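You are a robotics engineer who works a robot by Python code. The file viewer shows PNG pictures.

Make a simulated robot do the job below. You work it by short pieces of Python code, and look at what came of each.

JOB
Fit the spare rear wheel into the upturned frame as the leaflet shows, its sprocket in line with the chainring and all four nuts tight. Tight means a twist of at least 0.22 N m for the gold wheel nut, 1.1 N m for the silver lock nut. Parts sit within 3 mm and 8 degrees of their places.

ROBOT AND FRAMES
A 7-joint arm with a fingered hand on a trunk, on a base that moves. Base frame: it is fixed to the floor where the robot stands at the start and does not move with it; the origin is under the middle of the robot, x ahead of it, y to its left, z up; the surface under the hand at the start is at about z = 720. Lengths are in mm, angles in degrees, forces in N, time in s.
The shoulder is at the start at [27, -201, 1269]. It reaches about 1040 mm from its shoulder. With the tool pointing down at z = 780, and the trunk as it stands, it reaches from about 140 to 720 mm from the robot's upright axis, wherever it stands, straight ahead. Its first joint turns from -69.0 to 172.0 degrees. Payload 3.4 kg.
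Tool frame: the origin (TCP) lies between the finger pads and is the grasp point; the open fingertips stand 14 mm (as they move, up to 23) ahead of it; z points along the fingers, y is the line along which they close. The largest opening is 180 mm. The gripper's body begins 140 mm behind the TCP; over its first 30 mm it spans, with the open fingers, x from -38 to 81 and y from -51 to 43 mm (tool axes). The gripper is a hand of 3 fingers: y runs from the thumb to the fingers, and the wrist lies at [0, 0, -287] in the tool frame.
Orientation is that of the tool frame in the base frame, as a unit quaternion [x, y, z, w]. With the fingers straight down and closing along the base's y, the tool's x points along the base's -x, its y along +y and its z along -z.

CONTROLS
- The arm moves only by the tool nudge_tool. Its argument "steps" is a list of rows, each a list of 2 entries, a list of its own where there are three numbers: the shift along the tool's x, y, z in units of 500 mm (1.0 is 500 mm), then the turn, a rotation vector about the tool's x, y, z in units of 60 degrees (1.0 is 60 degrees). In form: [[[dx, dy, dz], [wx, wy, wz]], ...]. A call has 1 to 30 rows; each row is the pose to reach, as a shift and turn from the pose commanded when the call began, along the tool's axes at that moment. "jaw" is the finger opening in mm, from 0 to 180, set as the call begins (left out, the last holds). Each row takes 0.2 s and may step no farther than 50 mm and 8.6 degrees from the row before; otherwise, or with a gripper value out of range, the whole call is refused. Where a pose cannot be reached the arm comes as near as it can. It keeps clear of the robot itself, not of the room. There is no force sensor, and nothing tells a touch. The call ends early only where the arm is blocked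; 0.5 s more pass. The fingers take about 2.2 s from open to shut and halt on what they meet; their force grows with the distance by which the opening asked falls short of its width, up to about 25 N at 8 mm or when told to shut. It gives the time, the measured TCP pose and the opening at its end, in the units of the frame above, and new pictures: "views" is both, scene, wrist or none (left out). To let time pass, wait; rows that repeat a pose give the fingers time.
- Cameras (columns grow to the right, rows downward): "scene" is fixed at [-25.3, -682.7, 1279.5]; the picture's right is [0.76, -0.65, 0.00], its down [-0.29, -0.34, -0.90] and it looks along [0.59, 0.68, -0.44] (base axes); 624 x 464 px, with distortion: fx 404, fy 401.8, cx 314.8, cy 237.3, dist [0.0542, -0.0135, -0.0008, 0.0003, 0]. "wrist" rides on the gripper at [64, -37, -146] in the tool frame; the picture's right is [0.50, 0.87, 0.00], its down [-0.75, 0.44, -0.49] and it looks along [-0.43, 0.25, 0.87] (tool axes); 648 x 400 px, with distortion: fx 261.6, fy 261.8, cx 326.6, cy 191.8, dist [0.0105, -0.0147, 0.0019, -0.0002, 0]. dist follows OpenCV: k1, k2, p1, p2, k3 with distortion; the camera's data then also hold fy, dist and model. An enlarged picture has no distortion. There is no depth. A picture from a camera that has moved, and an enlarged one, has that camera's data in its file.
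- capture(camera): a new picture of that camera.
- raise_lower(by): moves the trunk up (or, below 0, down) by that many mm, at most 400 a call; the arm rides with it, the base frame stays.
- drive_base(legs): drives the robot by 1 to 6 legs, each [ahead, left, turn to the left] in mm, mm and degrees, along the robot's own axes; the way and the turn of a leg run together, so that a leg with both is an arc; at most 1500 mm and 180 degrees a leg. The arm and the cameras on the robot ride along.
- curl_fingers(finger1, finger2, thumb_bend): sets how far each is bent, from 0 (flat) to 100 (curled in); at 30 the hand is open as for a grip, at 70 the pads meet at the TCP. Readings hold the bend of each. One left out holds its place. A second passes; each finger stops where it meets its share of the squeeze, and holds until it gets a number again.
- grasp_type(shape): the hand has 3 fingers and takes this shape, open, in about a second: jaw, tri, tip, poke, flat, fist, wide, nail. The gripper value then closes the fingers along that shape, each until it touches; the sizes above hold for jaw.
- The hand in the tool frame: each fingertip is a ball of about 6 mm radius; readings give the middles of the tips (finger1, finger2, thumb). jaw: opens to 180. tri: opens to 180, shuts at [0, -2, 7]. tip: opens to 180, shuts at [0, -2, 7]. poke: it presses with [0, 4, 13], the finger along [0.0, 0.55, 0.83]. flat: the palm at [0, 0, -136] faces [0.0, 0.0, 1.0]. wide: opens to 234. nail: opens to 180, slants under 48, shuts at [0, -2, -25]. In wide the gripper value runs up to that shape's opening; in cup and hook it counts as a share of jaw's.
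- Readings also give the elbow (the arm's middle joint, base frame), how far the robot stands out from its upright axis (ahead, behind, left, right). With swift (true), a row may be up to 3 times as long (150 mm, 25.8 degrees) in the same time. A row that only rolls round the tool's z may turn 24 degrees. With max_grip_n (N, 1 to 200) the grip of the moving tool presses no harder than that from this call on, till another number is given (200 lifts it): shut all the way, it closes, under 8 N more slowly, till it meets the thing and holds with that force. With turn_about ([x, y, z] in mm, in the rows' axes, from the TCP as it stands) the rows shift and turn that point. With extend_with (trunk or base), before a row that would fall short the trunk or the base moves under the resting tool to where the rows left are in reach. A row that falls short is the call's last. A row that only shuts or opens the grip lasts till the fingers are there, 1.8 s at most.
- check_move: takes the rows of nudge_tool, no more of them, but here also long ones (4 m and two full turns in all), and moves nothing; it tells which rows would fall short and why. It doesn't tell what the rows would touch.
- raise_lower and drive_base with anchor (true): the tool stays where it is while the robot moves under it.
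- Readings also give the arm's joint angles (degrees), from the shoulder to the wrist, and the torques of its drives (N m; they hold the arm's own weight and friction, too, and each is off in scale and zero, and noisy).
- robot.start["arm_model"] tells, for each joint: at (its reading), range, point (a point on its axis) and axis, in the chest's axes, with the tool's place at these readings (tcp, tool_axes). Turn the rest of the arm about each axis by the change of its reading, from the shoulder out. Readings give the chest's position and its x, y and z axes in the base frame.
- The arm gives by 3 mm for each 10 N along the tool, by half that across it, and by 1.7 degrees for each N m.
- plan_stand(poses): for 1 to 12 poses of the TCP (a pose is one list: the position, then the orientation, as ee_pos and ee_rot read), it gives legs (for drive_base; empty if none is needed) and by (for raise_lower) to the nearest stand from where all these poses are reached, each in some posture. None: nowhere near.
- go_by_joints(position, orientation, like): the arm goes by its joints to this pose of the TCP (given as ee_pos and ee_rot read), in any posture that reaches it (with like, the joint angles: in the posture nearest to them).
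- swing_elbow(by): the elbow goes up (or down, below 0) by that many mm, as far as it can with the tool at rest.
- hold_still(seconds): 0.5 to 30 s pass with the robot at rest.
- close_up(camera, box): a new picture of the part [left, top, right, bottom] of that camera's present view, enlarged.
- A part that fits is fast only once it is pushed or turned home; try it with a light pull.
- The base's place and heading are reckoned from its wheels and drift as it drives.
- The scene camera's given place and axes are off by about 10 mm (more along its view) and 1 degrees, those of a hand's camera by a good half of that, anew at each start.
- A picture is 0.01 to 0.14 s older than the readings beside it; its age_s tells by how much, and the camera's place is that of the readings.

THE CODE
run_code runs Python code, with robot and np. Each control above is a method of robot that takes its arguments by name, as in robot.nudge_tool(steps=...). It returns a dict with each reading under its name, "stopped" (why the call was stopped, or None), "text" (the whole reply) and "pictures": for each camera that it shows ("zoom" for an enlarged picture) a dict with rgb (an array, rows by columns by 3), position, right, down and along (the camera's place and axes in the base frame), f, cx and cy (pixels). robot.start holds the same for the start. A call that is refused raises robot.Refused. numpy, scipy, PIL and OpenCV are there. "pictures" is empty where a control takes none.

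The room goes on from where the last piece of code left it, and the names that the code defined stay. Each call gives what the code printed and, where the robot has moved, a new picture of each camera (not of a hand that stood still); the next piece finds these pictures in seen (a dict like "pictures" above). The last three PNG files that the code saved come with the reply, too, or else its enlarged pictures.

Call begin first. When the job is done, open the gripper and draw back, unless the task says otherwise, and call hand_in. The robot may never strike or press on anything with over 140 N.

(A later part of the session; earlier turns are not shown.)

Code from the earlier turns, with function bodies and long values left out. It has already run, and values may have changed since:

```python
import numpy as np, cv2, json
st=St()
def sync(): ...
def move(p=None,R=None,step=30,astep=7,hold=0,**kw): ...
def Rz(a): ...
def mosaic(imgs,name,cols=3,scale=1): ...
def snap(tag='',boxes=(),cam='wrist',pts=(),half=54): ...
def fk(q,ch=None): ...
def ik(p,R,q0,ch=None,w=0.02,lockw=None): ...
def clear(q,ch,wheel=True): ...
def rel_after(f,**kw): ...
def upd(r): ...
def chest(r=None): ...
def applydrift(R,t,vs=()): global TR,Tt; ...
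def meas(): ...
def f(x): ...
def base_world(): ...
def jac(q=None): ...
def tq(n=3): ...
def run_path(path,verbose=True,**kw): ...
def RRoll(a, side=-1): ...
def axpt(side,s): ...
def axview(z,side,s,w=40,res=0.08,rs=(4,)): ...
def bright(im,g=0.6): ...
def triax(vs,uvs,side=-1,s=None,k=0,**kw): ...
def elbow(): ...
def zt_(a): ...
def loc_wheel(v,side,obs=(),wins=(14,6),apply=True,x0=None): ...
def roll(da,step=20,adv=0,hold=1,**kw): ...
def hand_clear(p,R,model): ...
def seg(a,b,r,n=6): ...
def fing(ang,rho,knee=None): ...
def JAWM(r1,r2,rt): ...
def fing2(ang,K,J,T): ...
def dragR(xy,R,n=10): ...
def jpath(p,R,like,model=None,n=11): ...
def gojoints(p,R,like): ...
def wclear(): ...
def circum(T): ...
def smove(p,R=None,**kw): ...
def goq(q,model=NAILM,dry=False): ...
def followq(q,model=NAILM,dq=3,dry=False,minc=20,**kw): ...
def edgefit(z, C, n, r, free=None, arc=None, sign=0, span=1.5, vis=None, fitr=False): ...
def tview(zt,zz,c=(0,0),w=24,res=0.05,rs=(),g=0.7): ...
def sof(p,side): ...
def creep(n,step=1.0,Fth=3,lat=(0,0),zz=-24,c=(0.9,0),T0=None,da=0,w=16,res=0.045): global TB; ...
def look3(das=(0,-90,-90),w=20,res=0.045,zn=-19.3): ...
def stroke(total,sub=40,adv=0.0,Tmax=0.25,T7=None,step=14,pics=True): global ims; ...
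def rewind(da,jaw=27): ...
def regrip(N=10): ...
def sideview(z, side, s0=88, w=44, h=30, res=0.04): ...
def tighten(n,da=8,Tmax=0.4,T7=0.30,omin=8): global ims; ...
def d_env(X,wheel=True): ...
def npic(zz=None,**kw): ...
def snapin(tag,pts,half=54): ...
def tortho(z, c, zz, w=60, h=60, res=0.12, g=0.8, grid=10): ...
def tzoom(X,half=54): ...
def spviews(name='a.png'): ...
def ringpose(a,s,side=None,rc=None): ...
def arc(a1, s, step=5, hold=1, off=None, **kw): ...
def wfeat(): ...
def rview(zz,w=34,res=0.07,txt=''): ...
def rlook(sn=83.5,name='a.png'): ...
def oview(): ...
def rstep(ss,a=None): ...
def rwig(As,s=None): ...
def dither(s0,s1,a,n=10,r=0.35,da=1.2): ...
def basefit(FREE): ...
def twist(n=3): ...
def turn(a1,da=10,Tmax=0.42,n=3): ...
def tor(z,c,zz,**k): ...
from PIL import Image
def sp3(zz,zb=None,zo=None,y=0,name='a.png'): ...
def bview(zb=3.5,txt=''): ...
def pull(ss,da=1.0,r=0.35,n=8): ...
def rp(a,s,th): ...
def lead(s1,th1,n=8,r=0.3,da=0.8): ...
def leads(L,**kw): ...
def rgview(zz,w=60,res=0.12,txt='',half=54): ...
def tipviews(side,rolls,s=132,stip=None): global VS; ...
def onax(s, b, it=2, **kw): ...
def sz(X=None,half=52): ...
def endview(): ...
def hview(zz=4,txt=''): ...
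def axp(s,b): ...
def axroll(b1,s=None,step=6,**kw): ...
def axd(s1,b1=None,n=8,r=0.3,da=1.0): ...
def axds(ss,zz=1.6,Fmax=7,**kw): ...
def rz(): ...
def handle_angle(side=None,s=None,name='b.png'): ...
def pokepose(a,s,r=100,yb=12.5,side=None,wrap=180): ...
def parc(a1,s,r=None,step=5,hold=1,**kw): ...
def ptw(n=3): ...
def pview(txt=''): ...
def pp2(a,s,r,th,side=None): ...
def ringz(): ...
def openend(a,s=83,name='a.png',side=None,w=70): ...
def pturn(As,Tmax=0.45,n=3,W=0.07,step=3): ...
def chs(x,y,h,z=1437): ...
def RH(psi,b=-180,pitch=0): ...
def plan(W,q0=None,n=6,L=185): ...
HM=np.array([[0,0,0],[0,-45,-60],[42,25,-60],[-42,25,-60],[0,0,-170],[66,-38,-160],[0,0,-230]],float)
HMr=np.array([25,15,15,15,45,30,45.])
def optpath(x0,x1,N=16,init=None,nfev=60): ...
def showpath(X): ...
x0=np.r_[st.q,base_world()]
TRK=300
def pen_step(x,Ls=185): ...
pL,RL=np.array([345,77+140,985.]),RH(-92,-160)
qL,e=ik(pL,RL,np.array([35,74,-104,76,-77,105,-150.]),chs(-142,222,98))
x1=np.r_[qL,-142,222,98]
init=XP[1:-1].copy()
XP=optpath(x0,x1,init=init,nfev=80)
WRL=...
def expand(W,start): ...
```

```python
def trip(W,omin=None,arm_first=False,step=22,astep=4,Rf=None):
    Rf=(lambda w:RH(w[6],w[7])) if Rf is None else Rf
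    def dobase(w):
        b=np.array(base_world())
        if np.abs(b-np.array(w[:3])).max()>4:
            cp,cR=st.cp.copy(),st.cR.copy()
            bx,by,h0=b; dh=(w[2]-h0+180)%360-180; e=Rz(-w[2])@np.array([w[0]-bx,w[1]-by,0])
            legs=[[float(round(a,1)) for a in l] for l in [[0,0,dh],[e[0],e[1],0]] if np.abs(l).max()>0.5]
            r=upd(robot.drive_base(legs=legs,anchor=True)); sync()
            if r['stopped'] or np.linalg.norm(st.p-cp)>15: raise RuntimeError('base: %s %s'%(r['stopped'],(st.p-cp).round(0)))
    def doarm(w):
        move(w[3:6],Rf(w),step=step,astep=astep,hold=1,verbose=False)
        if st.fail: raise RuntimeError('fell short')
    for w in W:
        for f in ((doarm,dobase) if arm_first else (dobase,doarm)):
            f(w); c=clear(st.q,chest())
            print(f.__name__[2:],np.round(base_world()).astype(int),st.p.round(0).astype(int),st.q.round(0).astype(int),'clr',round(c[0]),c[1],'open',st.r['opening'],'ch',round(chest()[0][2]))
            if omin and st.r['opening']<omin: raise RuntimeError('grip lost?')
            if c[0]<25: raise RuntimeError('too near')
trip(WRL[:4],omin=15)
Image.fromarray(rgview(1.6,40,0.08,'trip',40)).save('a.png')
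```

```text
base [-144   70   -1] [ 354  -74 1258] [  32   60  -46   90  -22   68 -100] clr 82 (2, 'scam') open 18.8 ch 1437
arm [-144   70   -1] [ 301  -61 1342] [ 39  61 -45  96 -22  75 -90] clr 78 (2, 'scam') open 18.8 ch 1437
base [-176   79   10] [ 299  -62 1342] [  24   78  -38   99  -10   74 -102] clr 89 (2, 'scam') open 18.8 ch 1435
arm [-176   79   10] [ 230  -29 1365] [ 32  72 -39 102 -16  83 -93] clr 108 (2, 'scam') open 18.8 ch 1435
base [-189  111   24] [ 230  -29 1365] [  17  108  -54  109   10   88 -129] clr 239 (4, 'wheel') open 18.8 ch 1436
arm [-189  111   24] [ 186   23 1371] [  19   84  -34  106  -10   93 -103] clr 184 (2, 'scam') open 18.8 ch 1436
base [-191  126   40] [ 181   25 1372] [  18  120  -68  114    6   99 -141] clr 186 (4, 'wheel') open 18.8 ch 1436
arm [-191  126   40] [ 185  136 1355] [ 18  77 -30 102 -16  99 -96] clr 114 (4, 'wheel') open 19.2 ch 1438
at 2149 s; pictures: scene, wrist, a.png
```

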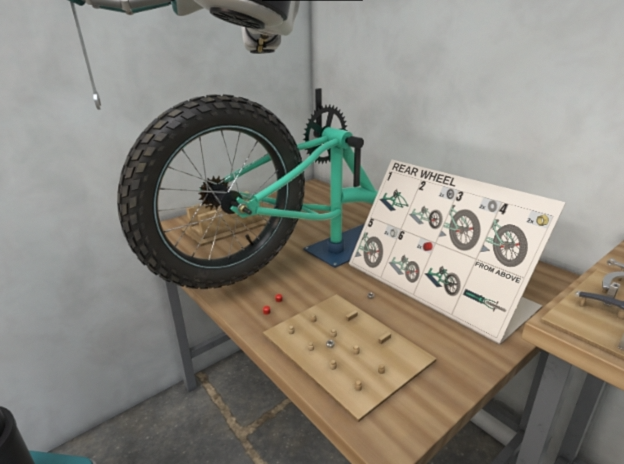

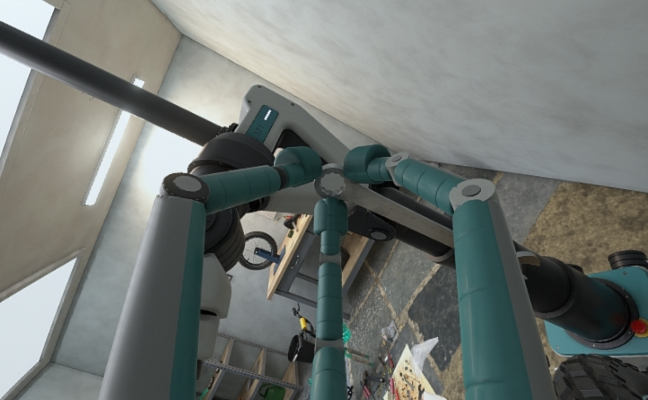

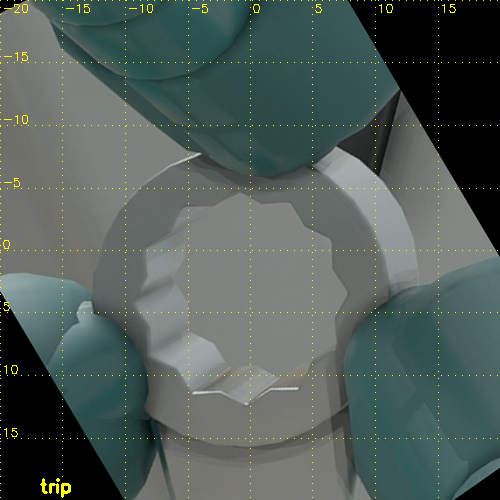

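```python
trip(WRL[4:8],omin=15)
Image.fromarray(rgview(1.6,40,0.08,'trip',40)).save('a.png')
```

```text
base [-191  152   56] [ 180  138 1357] [  13  120  -66  114    2  100 -144] clr 116 (4, 'wheel') open 19.2 ch 1436
arm [-190  153   55] [ 176  249 1283] [  15   77  -36   99  -20  100 -103] clr 68 (3, 'wheel') open 19.2 ch 1436
base [-174  170   68] [ 176  249 1283] [   2  111  -57  111   -2   95 -143] clr 112 (4, 'wheel') open 19.2 ch 1435
arm [-175  170   68] [ 164  279 1177] [   4   79  -42   94  -26  102 -119] clr 50 (3, 'wheel') open 18.9 ch 1435
base [-169  189   80] [ 163  279 1177] [ -11  104  -60  104   -9   93 -154] clr 125 (4, 'frame') open 18.9 ch 1435
arm [-169  189   80] [ 179  262 1089] [  -6   82  -50   86  -32  105 -137] clr 68 (2, 'wheel') open 18.9 ch 1434
base [-161  211   90] [ 182  261 1090] [ -19   94  -60   93  -20   95 -158] clr 107 (4, 'frame') open 18.9 ch 1434
arm [-164  210   90] [ 204  241 1034] [  -6   76  -53   81  -52  112 -141] clr 77 (2, 'wheel') open 18.9 ch 1434
at 2174 s; pictures: scene, wrist, a.png
```

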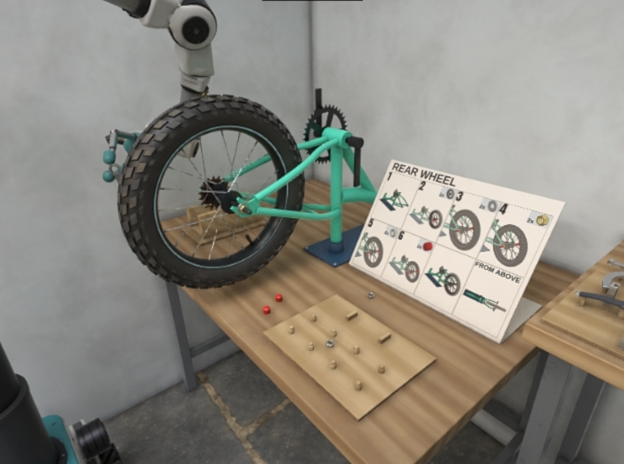

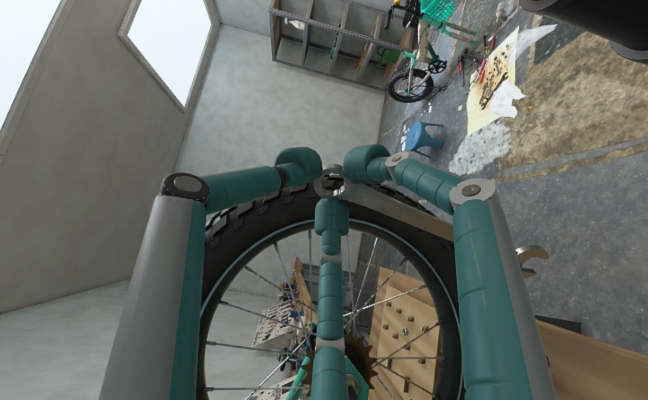

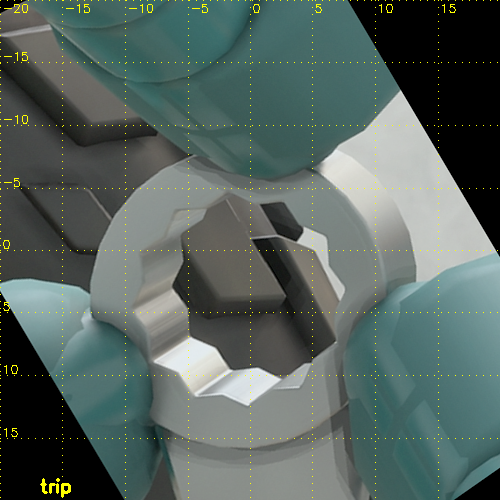

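```python
trip([(-146,222,98)+WRL[7][3:]],omin=15)
def nullscan(p=None,R=None):
    p=st.cp if p is None else p; R=st.cR if R is None else R; ch=chest(); q=st.q.copy(); seen_=[]
    for d in (-40,-20,0,20,40,60,80):
        q0=st.q+np.array([d,0,-d*1.2,0,0,0,0]); qq,e=ik(p,R,q0,ch); print(d,qq.round(0),round(e,1),fk(qq,ch)[2][3].round(0),round(clear(qq,ch)[0]))
nullscan(); nullscan(np.array([350,215,975.]),RH(268,-150))
```

```text
base [-142  224   98] [ 209  242 1032] [ -18   84  -56   87  -43   98 -150] clr 122 (3, 'wall') open 18.9 ch 1434
arm [-142  224   98] [ 201  240 1036] [ -18   84  -56   88  -42   97 -150] clr 125 (3, 'wall') open 18.6 ch 1435
-40 [ -45.   75.  -18.   85.  -52.  107. -143.] 0.0 [ 434.  258. 1333.] 112
-20 [ -36.   80.  -34.   86.  -46.  102. -147.] 0.0 [ 437.  289. 1351.] 122
0 [ -18.   84.  -56.   86.  -43.   99. -150.] 0.0 [ 438.  311. 1362.] 122
20 [   2.   85.  -79.   87.  -40.   97. -152.] 0.0 [ 437.  324. 1368.] 122
40 [  23.   85. -102.   87.  -39.   96. -154.] 0.0 [ 436.  335. 1372.] 122
60 [  44.   85. -125.   87.  -37.   95. -155.] 0.0 [ 434.  346. 1376.] 122
80 [  64.   83. -147.   88.  -34.   93. -158.] 0.0 [ 431.  361. 1381.] 122
-40 [  10.   73.  -75.   72.  -84.  115. -146.] 0.0 [ 411.  347. 1292.] 73
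-20 [  10.   73.  -75.   72.  -84.  115. -146.] 0.0 [ 411.  347. 1292.] 73
0 [  11.   73.  -75.   72.  -84.  115. -146.] 0.0 [ 411.  347. 1292.] 73
20 [  17.   73.  -84.   72.  -82.  113. -146.] 0.0 [ 410.  358. 1298.] 73
40 [  34.   73. -107.   73.  -75.  108. -147.] 0.0 [ 406.  384. 1309.] 73
60 [  50.   70. -131.   73.  -68.  102. -149.] 0.0 [ 398.  416. 1320.] 73
80 [  60.   67. -147.   74.  -61.   97. -152.] 0.0 [ 387.  443. 1327.] 73
at 2179 s; pictures: scene, wrist
```

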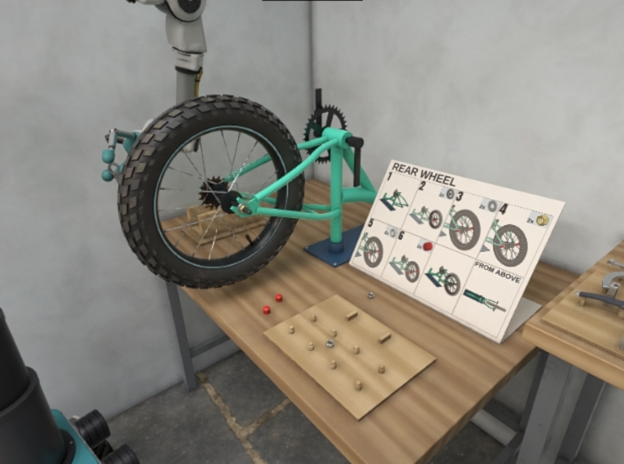

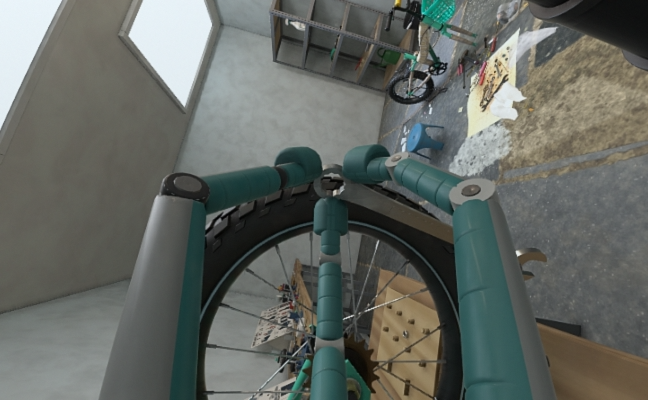

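```python
rel_after(robot.swing_elbow,by=12); print(st.r['opening'],elbow().round(0))
SIDE=1; STL=102.8
trip([(-142,224,98, 255,235,1000, 253,-158)],omin=15)
v=snap('L'); x=loc_wheel(v,1,wins=(20,10,6),apply=False)
```

```text
None [-147.0, 226.6, 97.5] [-137.2, 225.1, 1434.2] [289.0, 279.0, 264.0, 673.0]
t=2181 p [ 200.   239.  1036.1] err [0. 0. 0.] werr [0.0, 0.0, 0.0] open 18.6 q [  12.4   85.8  -90.1   88.9  -39.5   95.1 -152.3]
18.6 [ 430.  330. 1376.]
base [-142  224   98] [ 200  239 1036] [  12   86  -90   89  -40   95 -152] clr 125 (3, 'wall') open 18.6 ch 1434
arm [-142  224   98] [256 235 999] [  20   76  -88   81  -63  107 -143] clr 67 (3, 'wall') open 18.5 ch 1435
loc_wheel [-3.81, 13.03, 1.12, -0.36] 147 med 0.06 []
at 2183 s; pictures: scene, wrist
```

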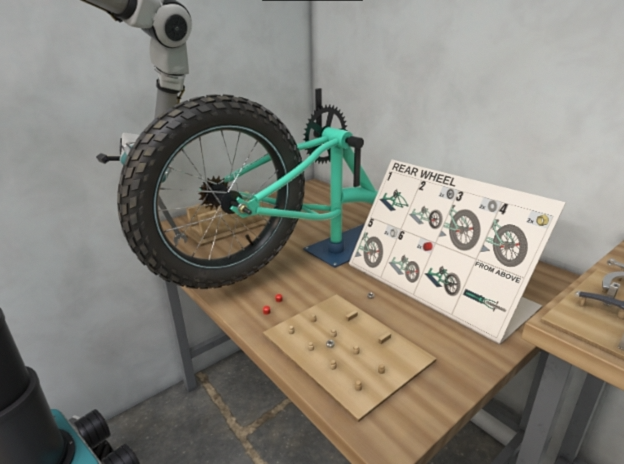

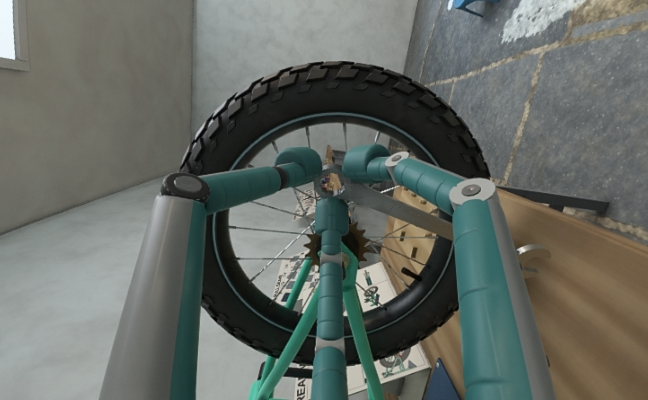

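```python
x=loc_wheel(v,1,wins=(20,10,6),apply=True)
smove(axpt(1,150)+[-10,0,8],RRoll(-150,1),step=20,astep=4,hold=1,verbose=False); print(st.q.round(0))
if st.q[5]>108: rel_after(robot.swing_elbow,by=15)
st.off=np.zeros(3); RC=np.zeros(3); st.s,st.b=150,-150
VS=[]
for b in (-150,-70,10):
    axroll(b,150,step=7); VS.append(snap('tip',pts=[axpt(1,STL-2)],half=40)); print(st.q.round(0),st.r['opening'],st.fail)
mosaic([bright(axview(v['zc'][0],1,STL-2,w=30,res=0.075),0.6) for v in VS],'a.png',3,1)
print(loc_wheel(VS[1],1,apply=False))
```

```text
loc_wheel [-3.81, 13.03, 1.12, -0.36] 147 med 0.06 []
  clear 61 (3, 'wall') elbow [ 401.  377. 1310.]
[  21.   74.  -90.   74.  -80.  111. -146.]
None [-147.0, 226.6, 97.5] [-137.3, 225.4, 1433.7] [289.0, 279.0, 264.0, 661.0]
t=2186 p [351.8 229.6 978.2] err [0. 0. 0.] werr [0.0, 0.0, 0.0] open 18.9 q [  38.2   73.7 -112.4   73.9  -74.   106.3 -147.5]
[  39.   72. -115.   71.  -73.  105. -150.] 19.1 False
[  41.   72. -119.   71.  -72.  104.  -70.] 20.0 False
[  44.   72. -122.   72.  -71.  103.   10.] 19.4 False
loc_wheel [-0.03, -1.72, 0.07, -0.54] 131 med 0.04 []
[-0.  -1.7  0.1 -0.5]
at 2193 s; pictures: scene, wrist, a.png
```

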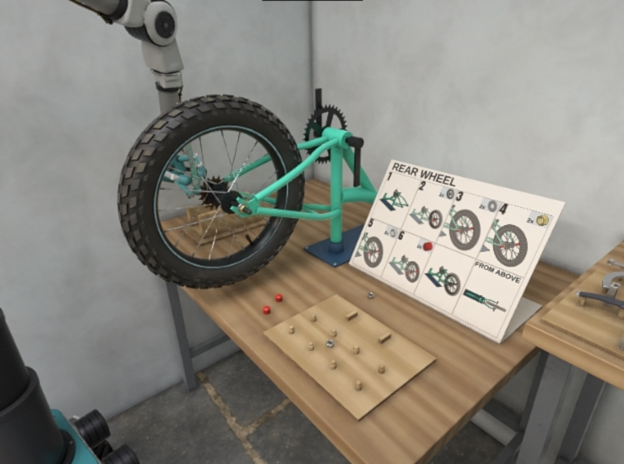

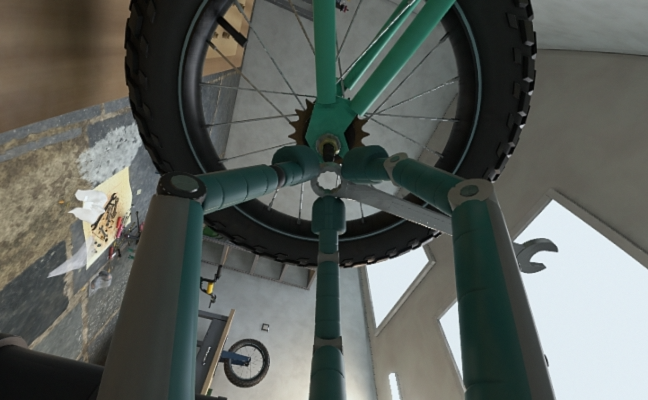

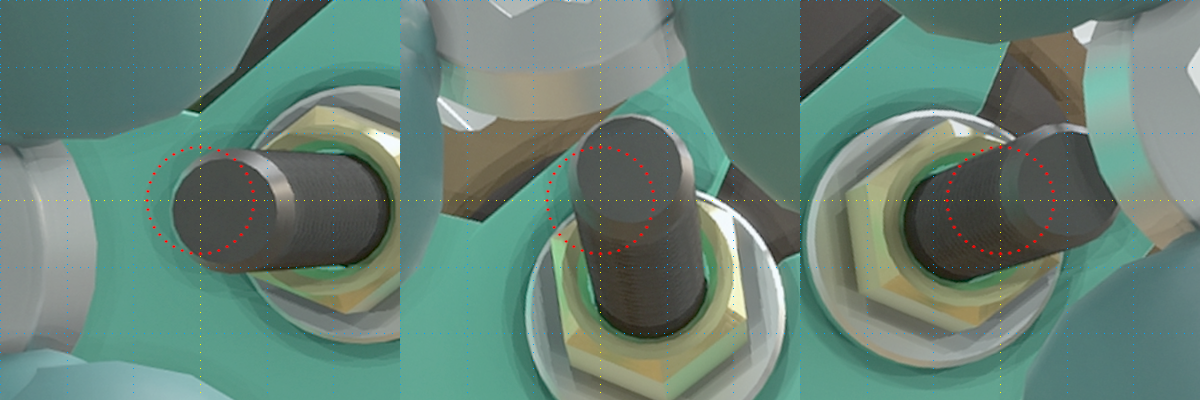

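```python
def fixtip(uvs,side,w=30,res=0.075,stip=None,dy=True):
    stip=STL-2 if stip is None else stip
    X=triax(VS,uvs,side,stip,w=w,res=res); X=X[0] if isinstance(X,tuple) else X
    d=axpt(side,stip)-X; print('tip',np.round(X,2),'shift',d.round(2)); return d
d=fixtip([(226,211),(230,170),(270,183)],1)
```

```text
tip [355.5 183.1 969.5] shift [ 3.1 -5.1  0. ]
at 2193 s; pictures: none, as the robot has not moved
```

```python
applydrift(np.eye(3),np.array([3.1,-1.3,0]),VS)
axroll(-5,125,step=5); print(st.q.round(0),st.r['opening'],st.r['fingertips'],(st.p-st.cp).round(1))
s=sof(meas()[0],SIDE)
mosaic([rgview(1.6,40,0.08,'ring',40),rgview(s-STL-2,40,0.08,'tip',40),hview()],'a.png',3,1)
```

```text
[  41.   73. -122.   74.  -71.  101.   -4.] 20.9 [[12.5, 8.3, 7.6], [-14.4, 9.0, 6.3], [-0.3, -14.5, 7.9]] [-2.1 -1.1  0.1]
at 2195 s; pictures: scene, wrist, a.png
```

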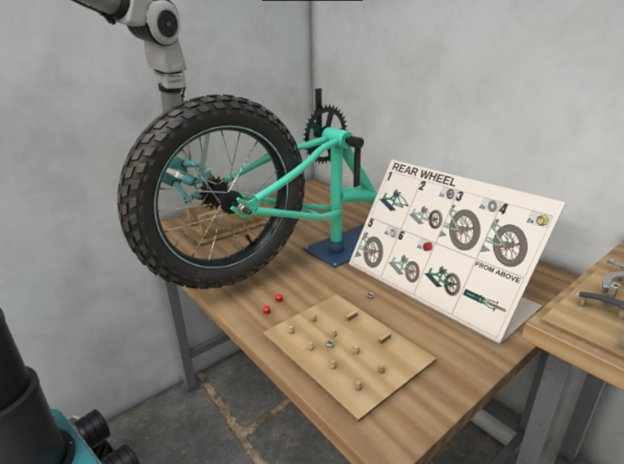

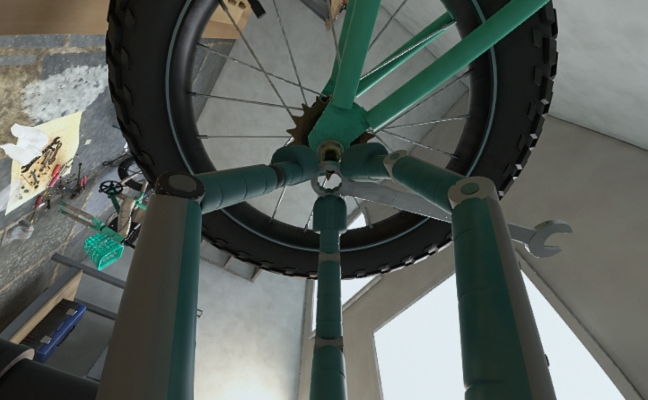

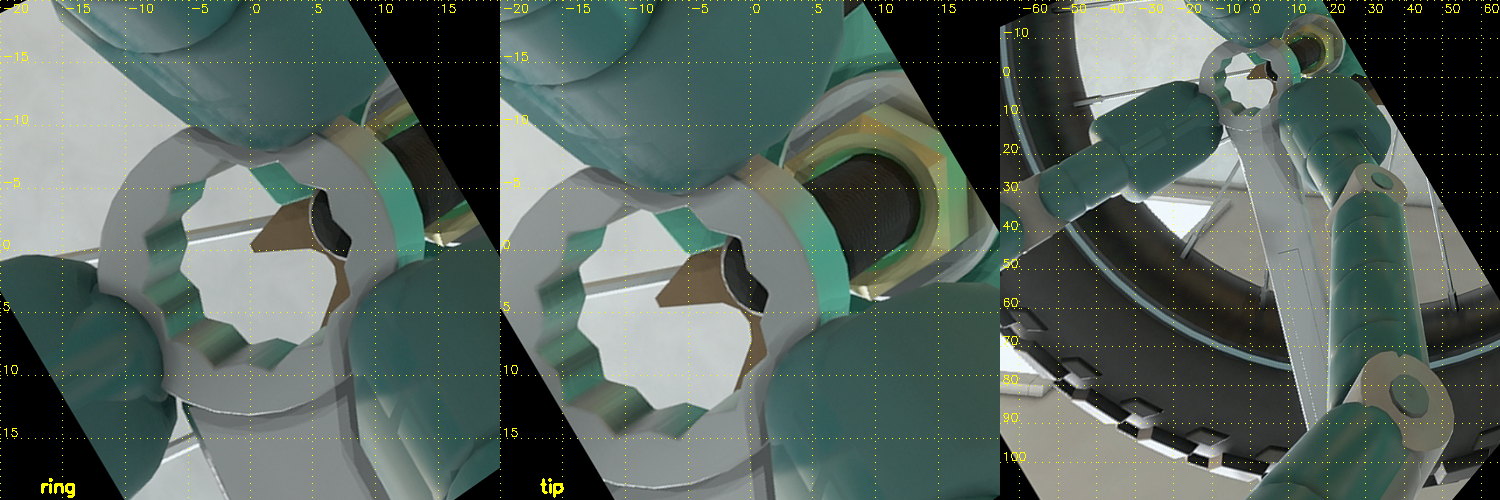

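```python
RC=np.array([-0.4,0.5,0])
def axcorr(it=2,k=0.7):
    for i in range(it):
        p,R=axp(st.s,st.b); e=meas()[0]-(p-st.off)
        if np.linalg.norm(e)<0.6: break
        st.off=st.off-k*e; axroll(st.b,st.s)
    print('err',e.round(1),'off',st.off.round(1))
axroll(8.5,120); axcorr(); a=rgview(sof(meas()[0],SIDE)-STL-2,40,0.1,'s120',40)
axroll(8.5,112); axroll(8.5,104); b=rgview(1.6,40,0.1,'s104',40); axroll(8.5,97); axcorr(1); c=rgview(1.6,40,0.1,'s97',40)
mosaic([a,b,c],'b.png',3,1); TB=tq(3)
axds([94,92,90],n=10,da=3,r=0.5,Fmax=4.5)
```

```text
err [-0.9 -1.1 -0.5] off [1.5 1.2 0.9]
err [-0.3 -0.2  1.9] off [ 1.7  1.4 -0.4]
94.9 F 0.2 [-0.1  0.  -0. ] [[12.9, 7.5, 7.6], [-15.7, 9.1, 7.6], [-0.3, -14.5, 7.9]] 18.7 [-0.9 -0.5 -0.7]
92.4 F 0.8 [-0.1 -0.  -0.1] [[12.9, 7.5, 7.6], [-15.7, 9.1, 7.6], [-0.3, -14.5, 7.9]] 18.7 [-1.2 -1.1 -2.7]
93.0 F 4.2 [-0.2  0.3 -0. ] [[12.9, 7.5, 7.6], [-15.7, 9.1, 7.6], [-0.3, -14.5, 7.9]] 19.3 [-2.9  1.6 -0.1]
at 2211 s; pictures: scene, wrist, b.png, a.png
```

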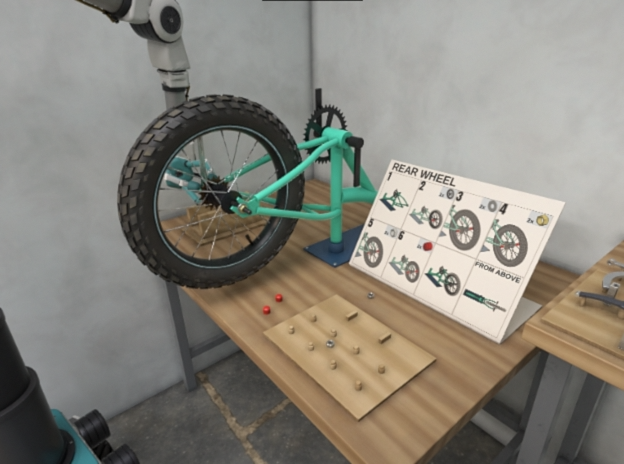

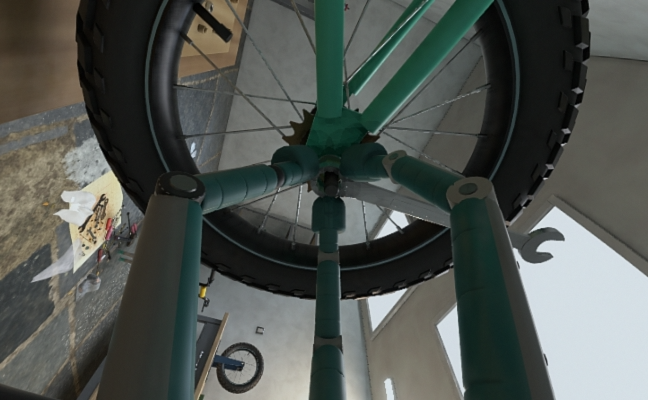

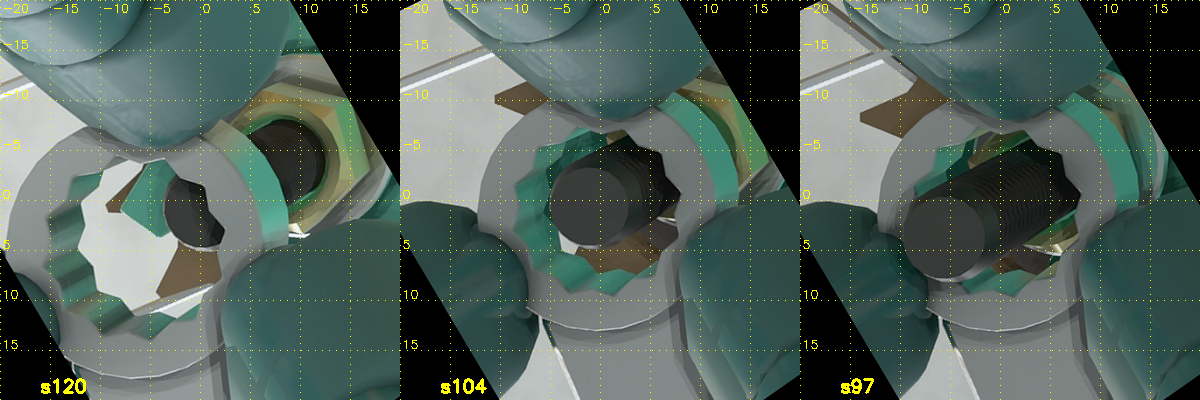

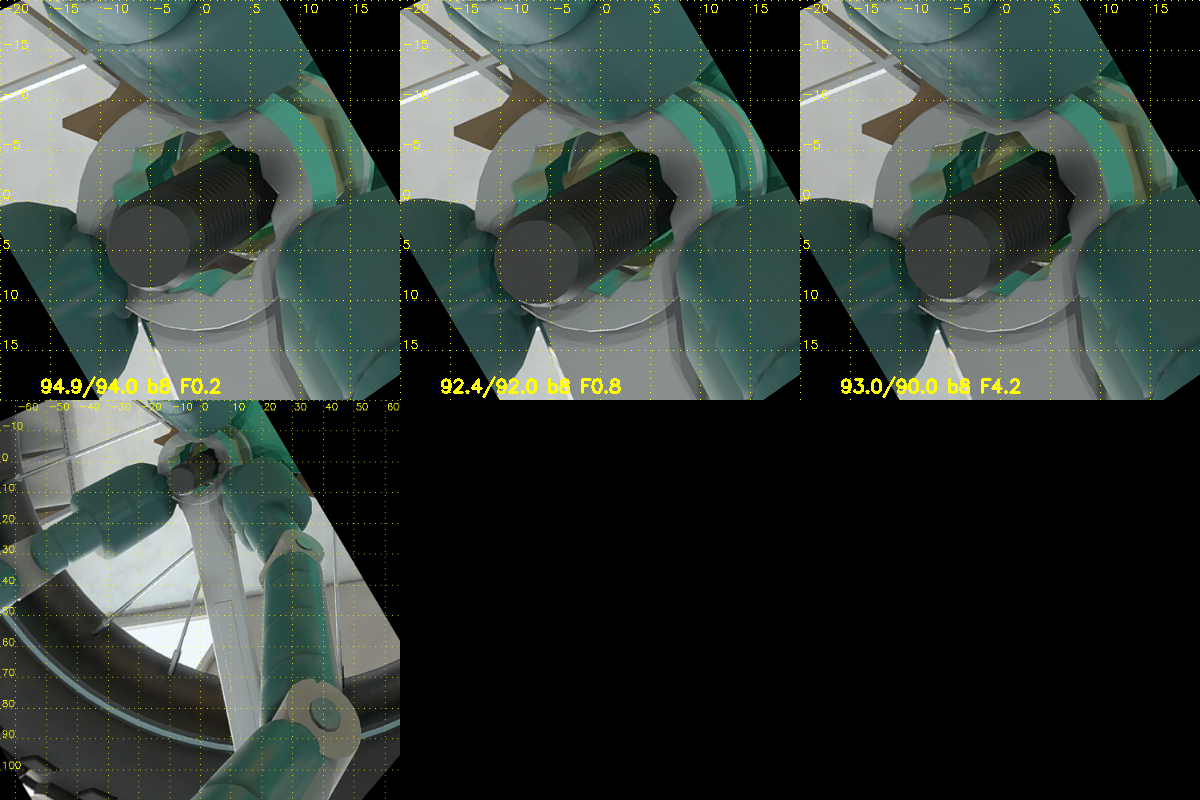

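```python
st.off=st.off+np.array([0.9,0,0.3])
axds([(91.5,10),(90.5,13),(89,13)],n=14,da=3,r=0.9,Fmax=5.5)
```

```text
92.0 F 2.7 [-0.3  0.   0. ] [[12.9, 7.5, 7.6], [-15.7, 9.1, 7.6], [-0.3, -14.5, 7.9]] 19.7 [-3.7 -0.9  0.4]
91.6 F 3.7 [-0.3 -0.  -0. ] [[12.9, 7.5, 7.6], [-15.7, 9.1, 7.6], [-0.3, -14.5, 7.9]] 19.7 [-4.  -0.3 -0.1]
91.4 F 4.9 [-0.6 -0.2 -0. ] [[12.7, 8.1, 6.9], [-15.3, 9.5, 7.1], [-0.2, -13.2, 7.4]] 19.7 [-2.6  1.  -1.3]
at 2221 s; pictures: scene, wrist, a.png
```

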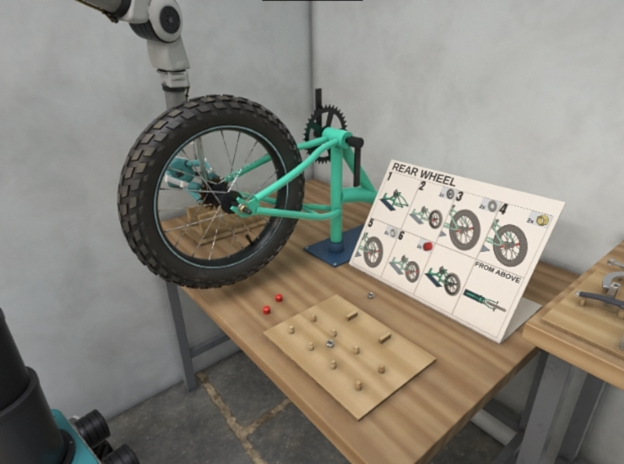

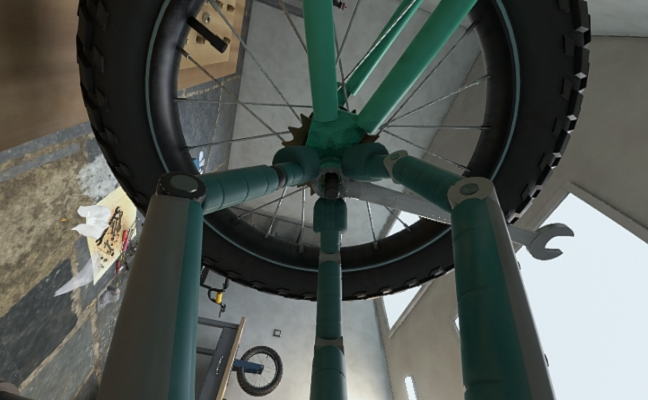

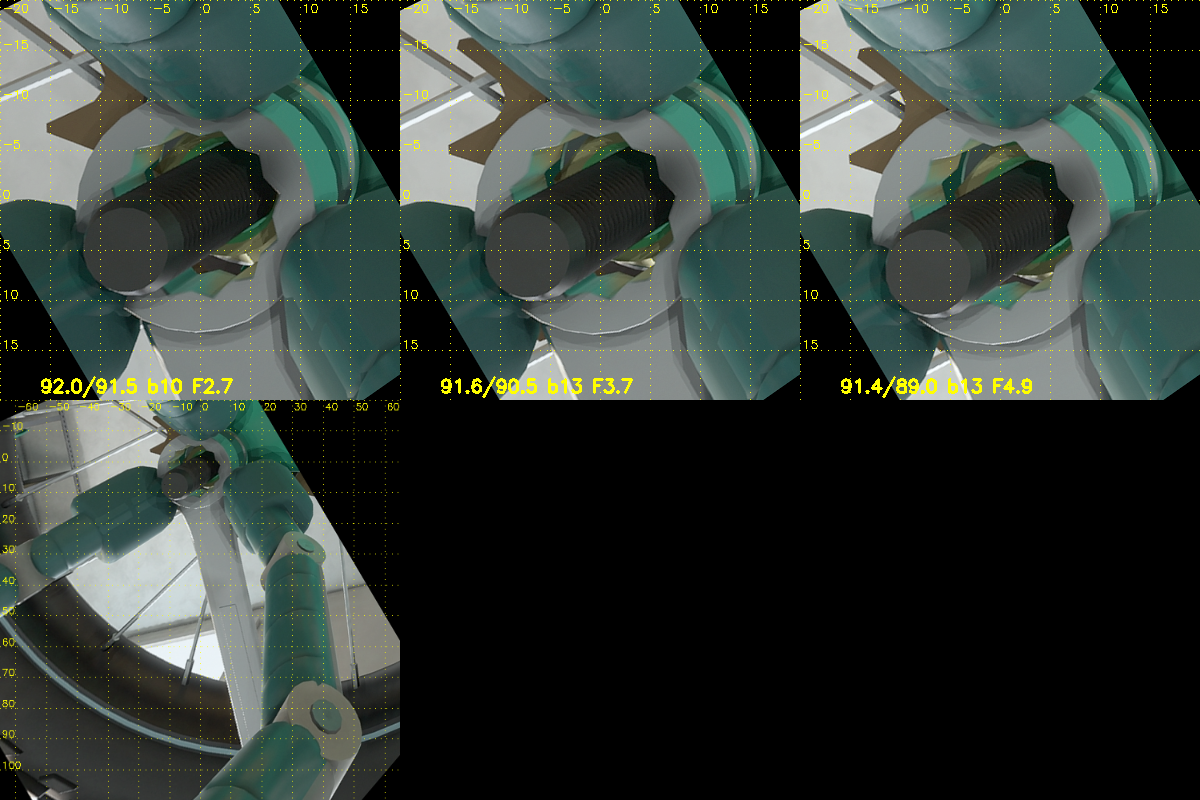

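```python
def spiral(s,R0=1.8,da=5,n=28,turns=3.5,b=None):
    b=st.b if b is None else b; path=[]
    for t in range(n):
        f=(t+1)/n; r=R0*min(1,f*1.6)*(1 if f<0.85 else (1-f)/0.15); ph=2*np.pi*turns*f
        p,R=axp(s,b+da*np.sin(t*1.1)); path.append((p+R@np.array([r*np.cos(ph),r*np.sin(ph),0]),R))
    path+=[axp(s,b)]*2; run_path(path,verbose=False); st.s,st.b=s,b
def rstat(txt=''):
    g=jac()[:3].T@st.cR[:,2]; T=tq(2); Fp=g[:6]@(T-TB)[:6]/(g[:6]@g[:6]); p=meas()[0]; sm=sof(p,SIDE)
    print(txt,'s',round(sm,1),'cmd',st.s,'F',round(Fp,1),(T-TB)[4:].round(2),(p-st.cp).round(1),st.r['opening'])
    return rgview(1.6,40,0.1,'%s %.1f/%.1f b%.0f F%.1f'%(txt,sm,st.s,st.b,Fp),40)
st.off=st.off-np.array([0.7,0,0]); axroll(12,95); A=[rstat('back')]
spiral(91.3); A.append(rstat('sp'))
spiral(90.3,R0=1.3); A.append(rstat('sp'))
mosaic(A,'a.png',3,1)
```

```text
back s 94.3 cmd 95 F 0.1 [-0.   0.1 -0. ] [-2.  -2.1 -2. ] 19.2
sp s 90.7 cmd 91.3 F -1.2 [ 0.8 -0.3  0. ] [-1.3 -2.  -1.2] 19.7
sp s 90.0 cmd 90.3 F -0.9 [ 0.8 -0.3  0.1] [-1.8 -1.7 -1.4] 19.6
at 2237 s; pictures: scene, wrist, a.png
```

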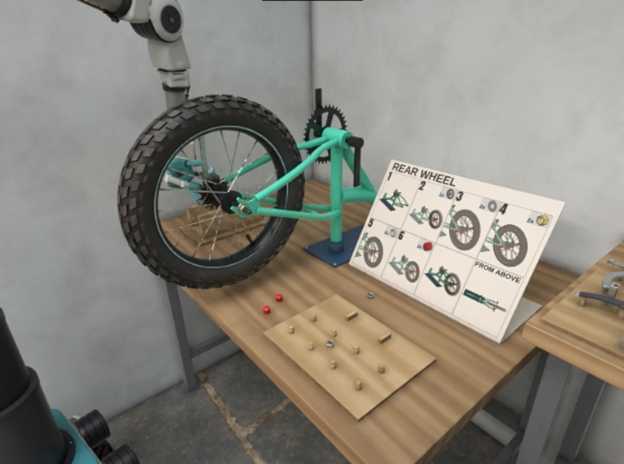

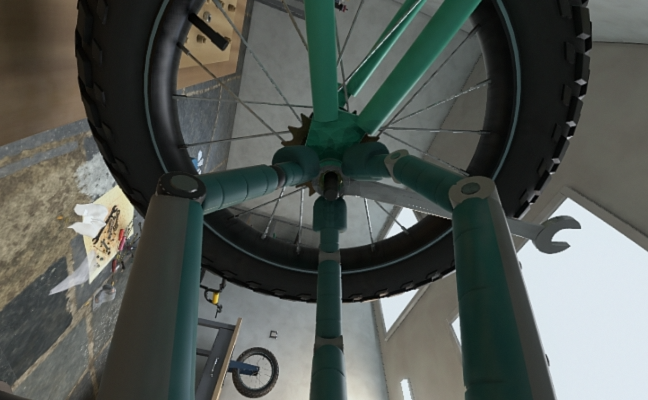

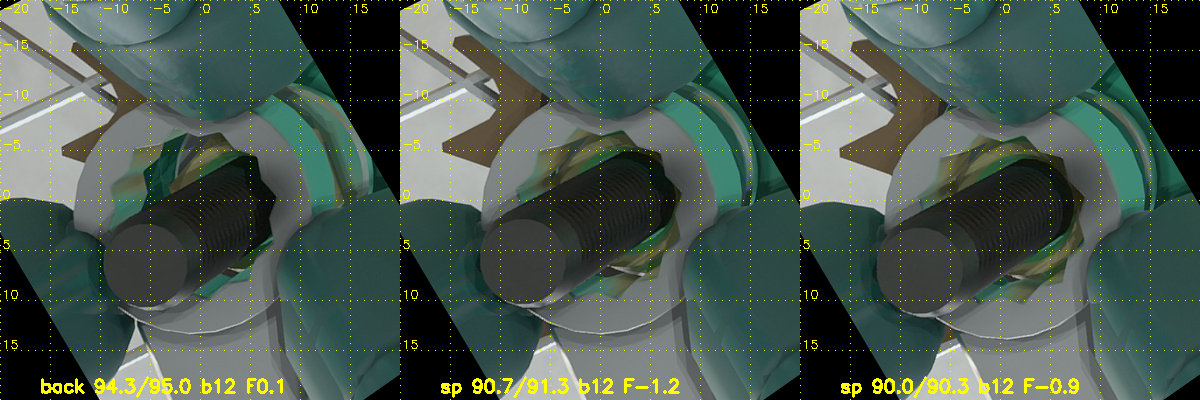

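```python
st.off=st.off+np.array([-0.3,0,0])
axds([(88.3,12),(86.5,13),(85.5,14)],n=10,da=2,r=0.5,Fmax=4)
Image.fromarray(cv2.resize(rz(),None,fx=1.4,fy=1.4)).save('b.png')
```

```text
87.8 F 0.1 [0.8 0.4 0. ] [[12.7, 7.6, 6.6], [-15.2, 9.0, 6.5], [0.5, -13.8, 7.3]] 19.6 [-0.2 -1.9 -1.7]
87.2 F 1.5 [ 0.4 -0.1 -0. ] [[13.2, 8.5, 6.9], [-14.3, 9.5, 6.4], [0.5, -13.8, 7.3]] 19.3 [-0.5 -0.7 -1.1]
87.0 F -0.1 [ 0.8 -0.2  0.1] [[13.7, 6.6, 7.2], [-14.3, 9.5, 6.4], [0.1, -14.5, 5.9]] 20.7 [-0.7  0.  -1. ]
at 2246 s; pictures: scene, wrist, a.png, b.png
```

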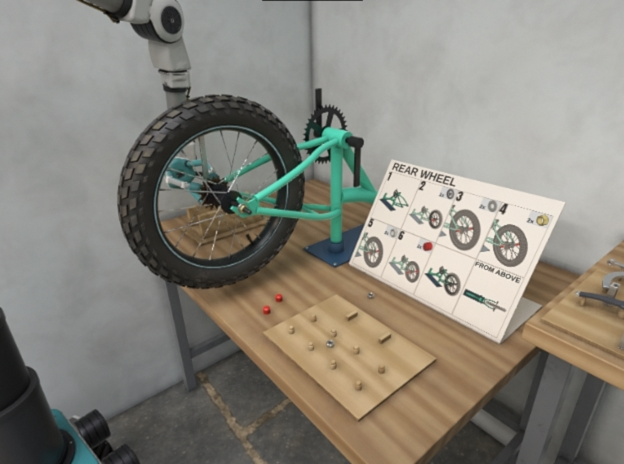

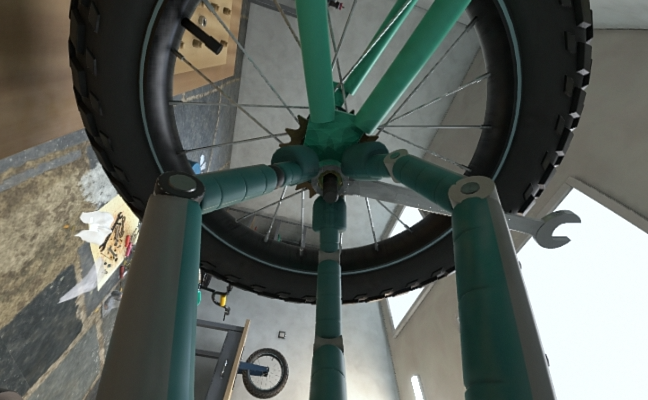

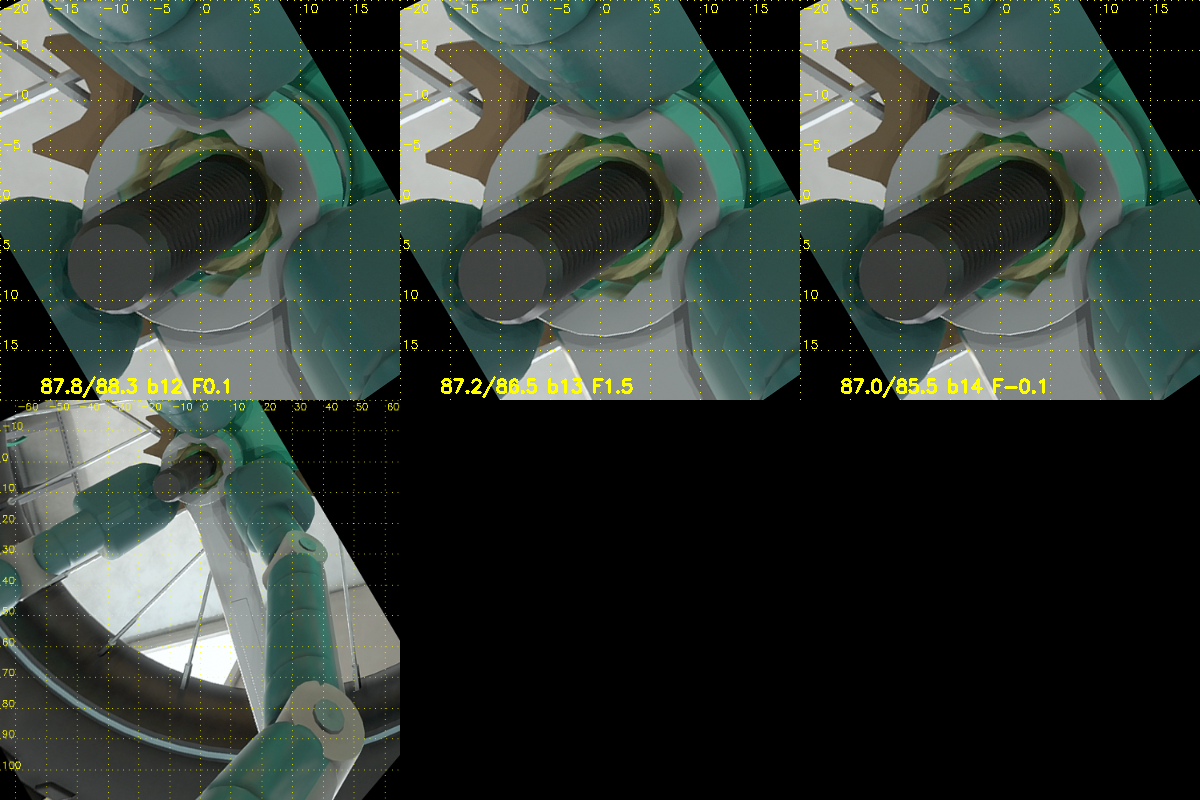

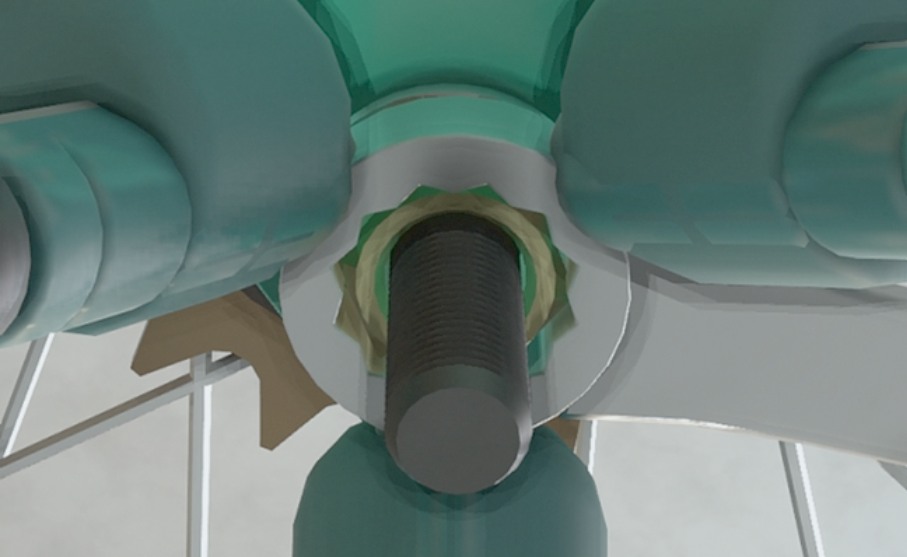

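```python
def gturn(Bs,Tmax=0.5,T7=None,W=0.07):
    A=[]
    for b in Bs:
        axroll(b,st.s,step=4); T=tq(3); a=b-108
        gw=W*float(np.cross(-RRoll(a,SIDE)[:,0],[0,0,-1])@RRoll(a,SIDE)[:,2]); t=T[6]-(TB[6] if T7 is None else T7)
        print(b,'T7',round(t,2),'nut',round(t+gw,2),(T-TB)[4:6].round(2),st.r['fingertips'],st.r['opening'],round(sof(st.p,SIDE),1))
        A.append(cv2.resize(hview(txt='b%.0f T%.2f'%(b,t+gw)),(400,400)))
        if t+gw>Tmax or st.r['opening']<14 or st.fail: break
    mosaic(A[-6:],'a.png',min(3,len(A)),1)
print(TB.round(2)); axroll(14,86.2)
gturn([24,34,46,60],T7=0.30)
```

```text
[ 5.7 12.8  0.1 -2.7 -0.   0.8  0.3]
24 T7 0.17 nut 0.18 [0.2 0.3] [[14.0, 6.7, 7.0], [-13.9, 9.4, 6.8], [-0.2, -13.4, 6.9]] 19.2 87.0
34 T7 0.05 nut 0.07 [2.3 2.5] [[14.0, 5.9, 6.1], [-12.6, -5.1, 4.1], [-0.3, -11.3, 5.9]] 16.3 86.2
46 T7 0.03 nut 0.07 [1.8 2.4] [[14.8, 2.5, 6.6], [-14.9, -2.3, 4.9], [-0.3, -11.3, 5.9]] 16.5 86.2
60 T7 0.11 nut 0.16 [3.1 1.4] [[13.6, 1.2, 6.2], [-14.9, 0.9, 6.1], [0.3, -10.2, 5.5]] 16.9 85.0
at 2258 s; pictures: scene, wrist, a.png
```

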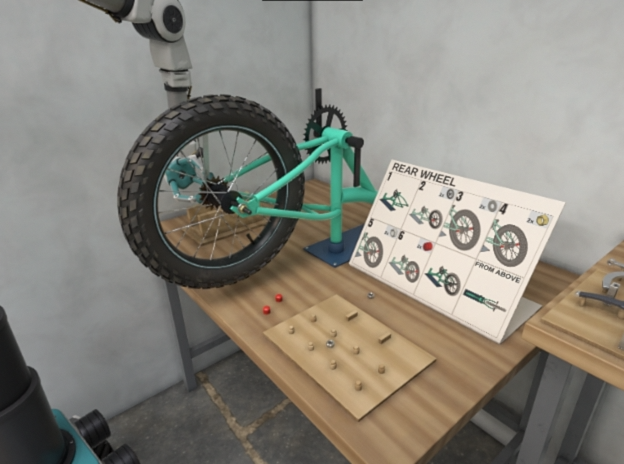

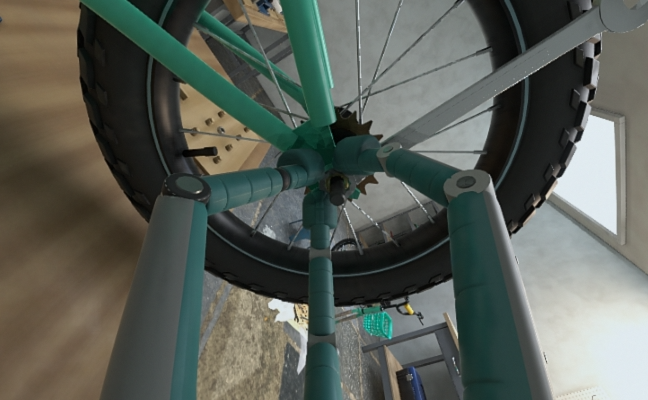

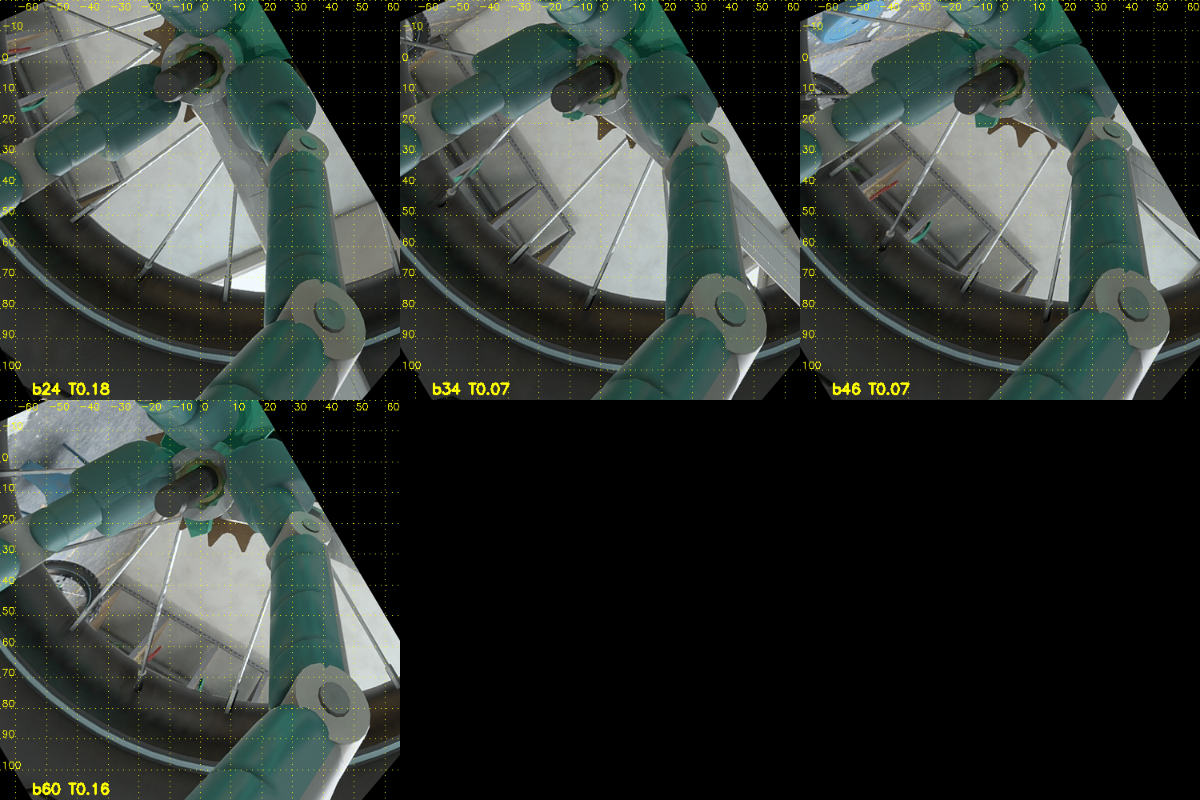

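```python
move(jaw=55,max_grip_n=200,hold=5,verbose=False); a=rz(); print(st.r['fingertips'])
RC=np.zeros(3); axroll(st.b,128); b=ringz()
mosaic([a,b],'a.png',2,1); handle_angle(s=80)
```

```text
[[35.2, 21.6, 8.5], [-28.5, 16.7, 7.0], [-0.5, -35.3, 8.1]]
at 2262 s; pictures: scene, wrist, a.png, b.png
```

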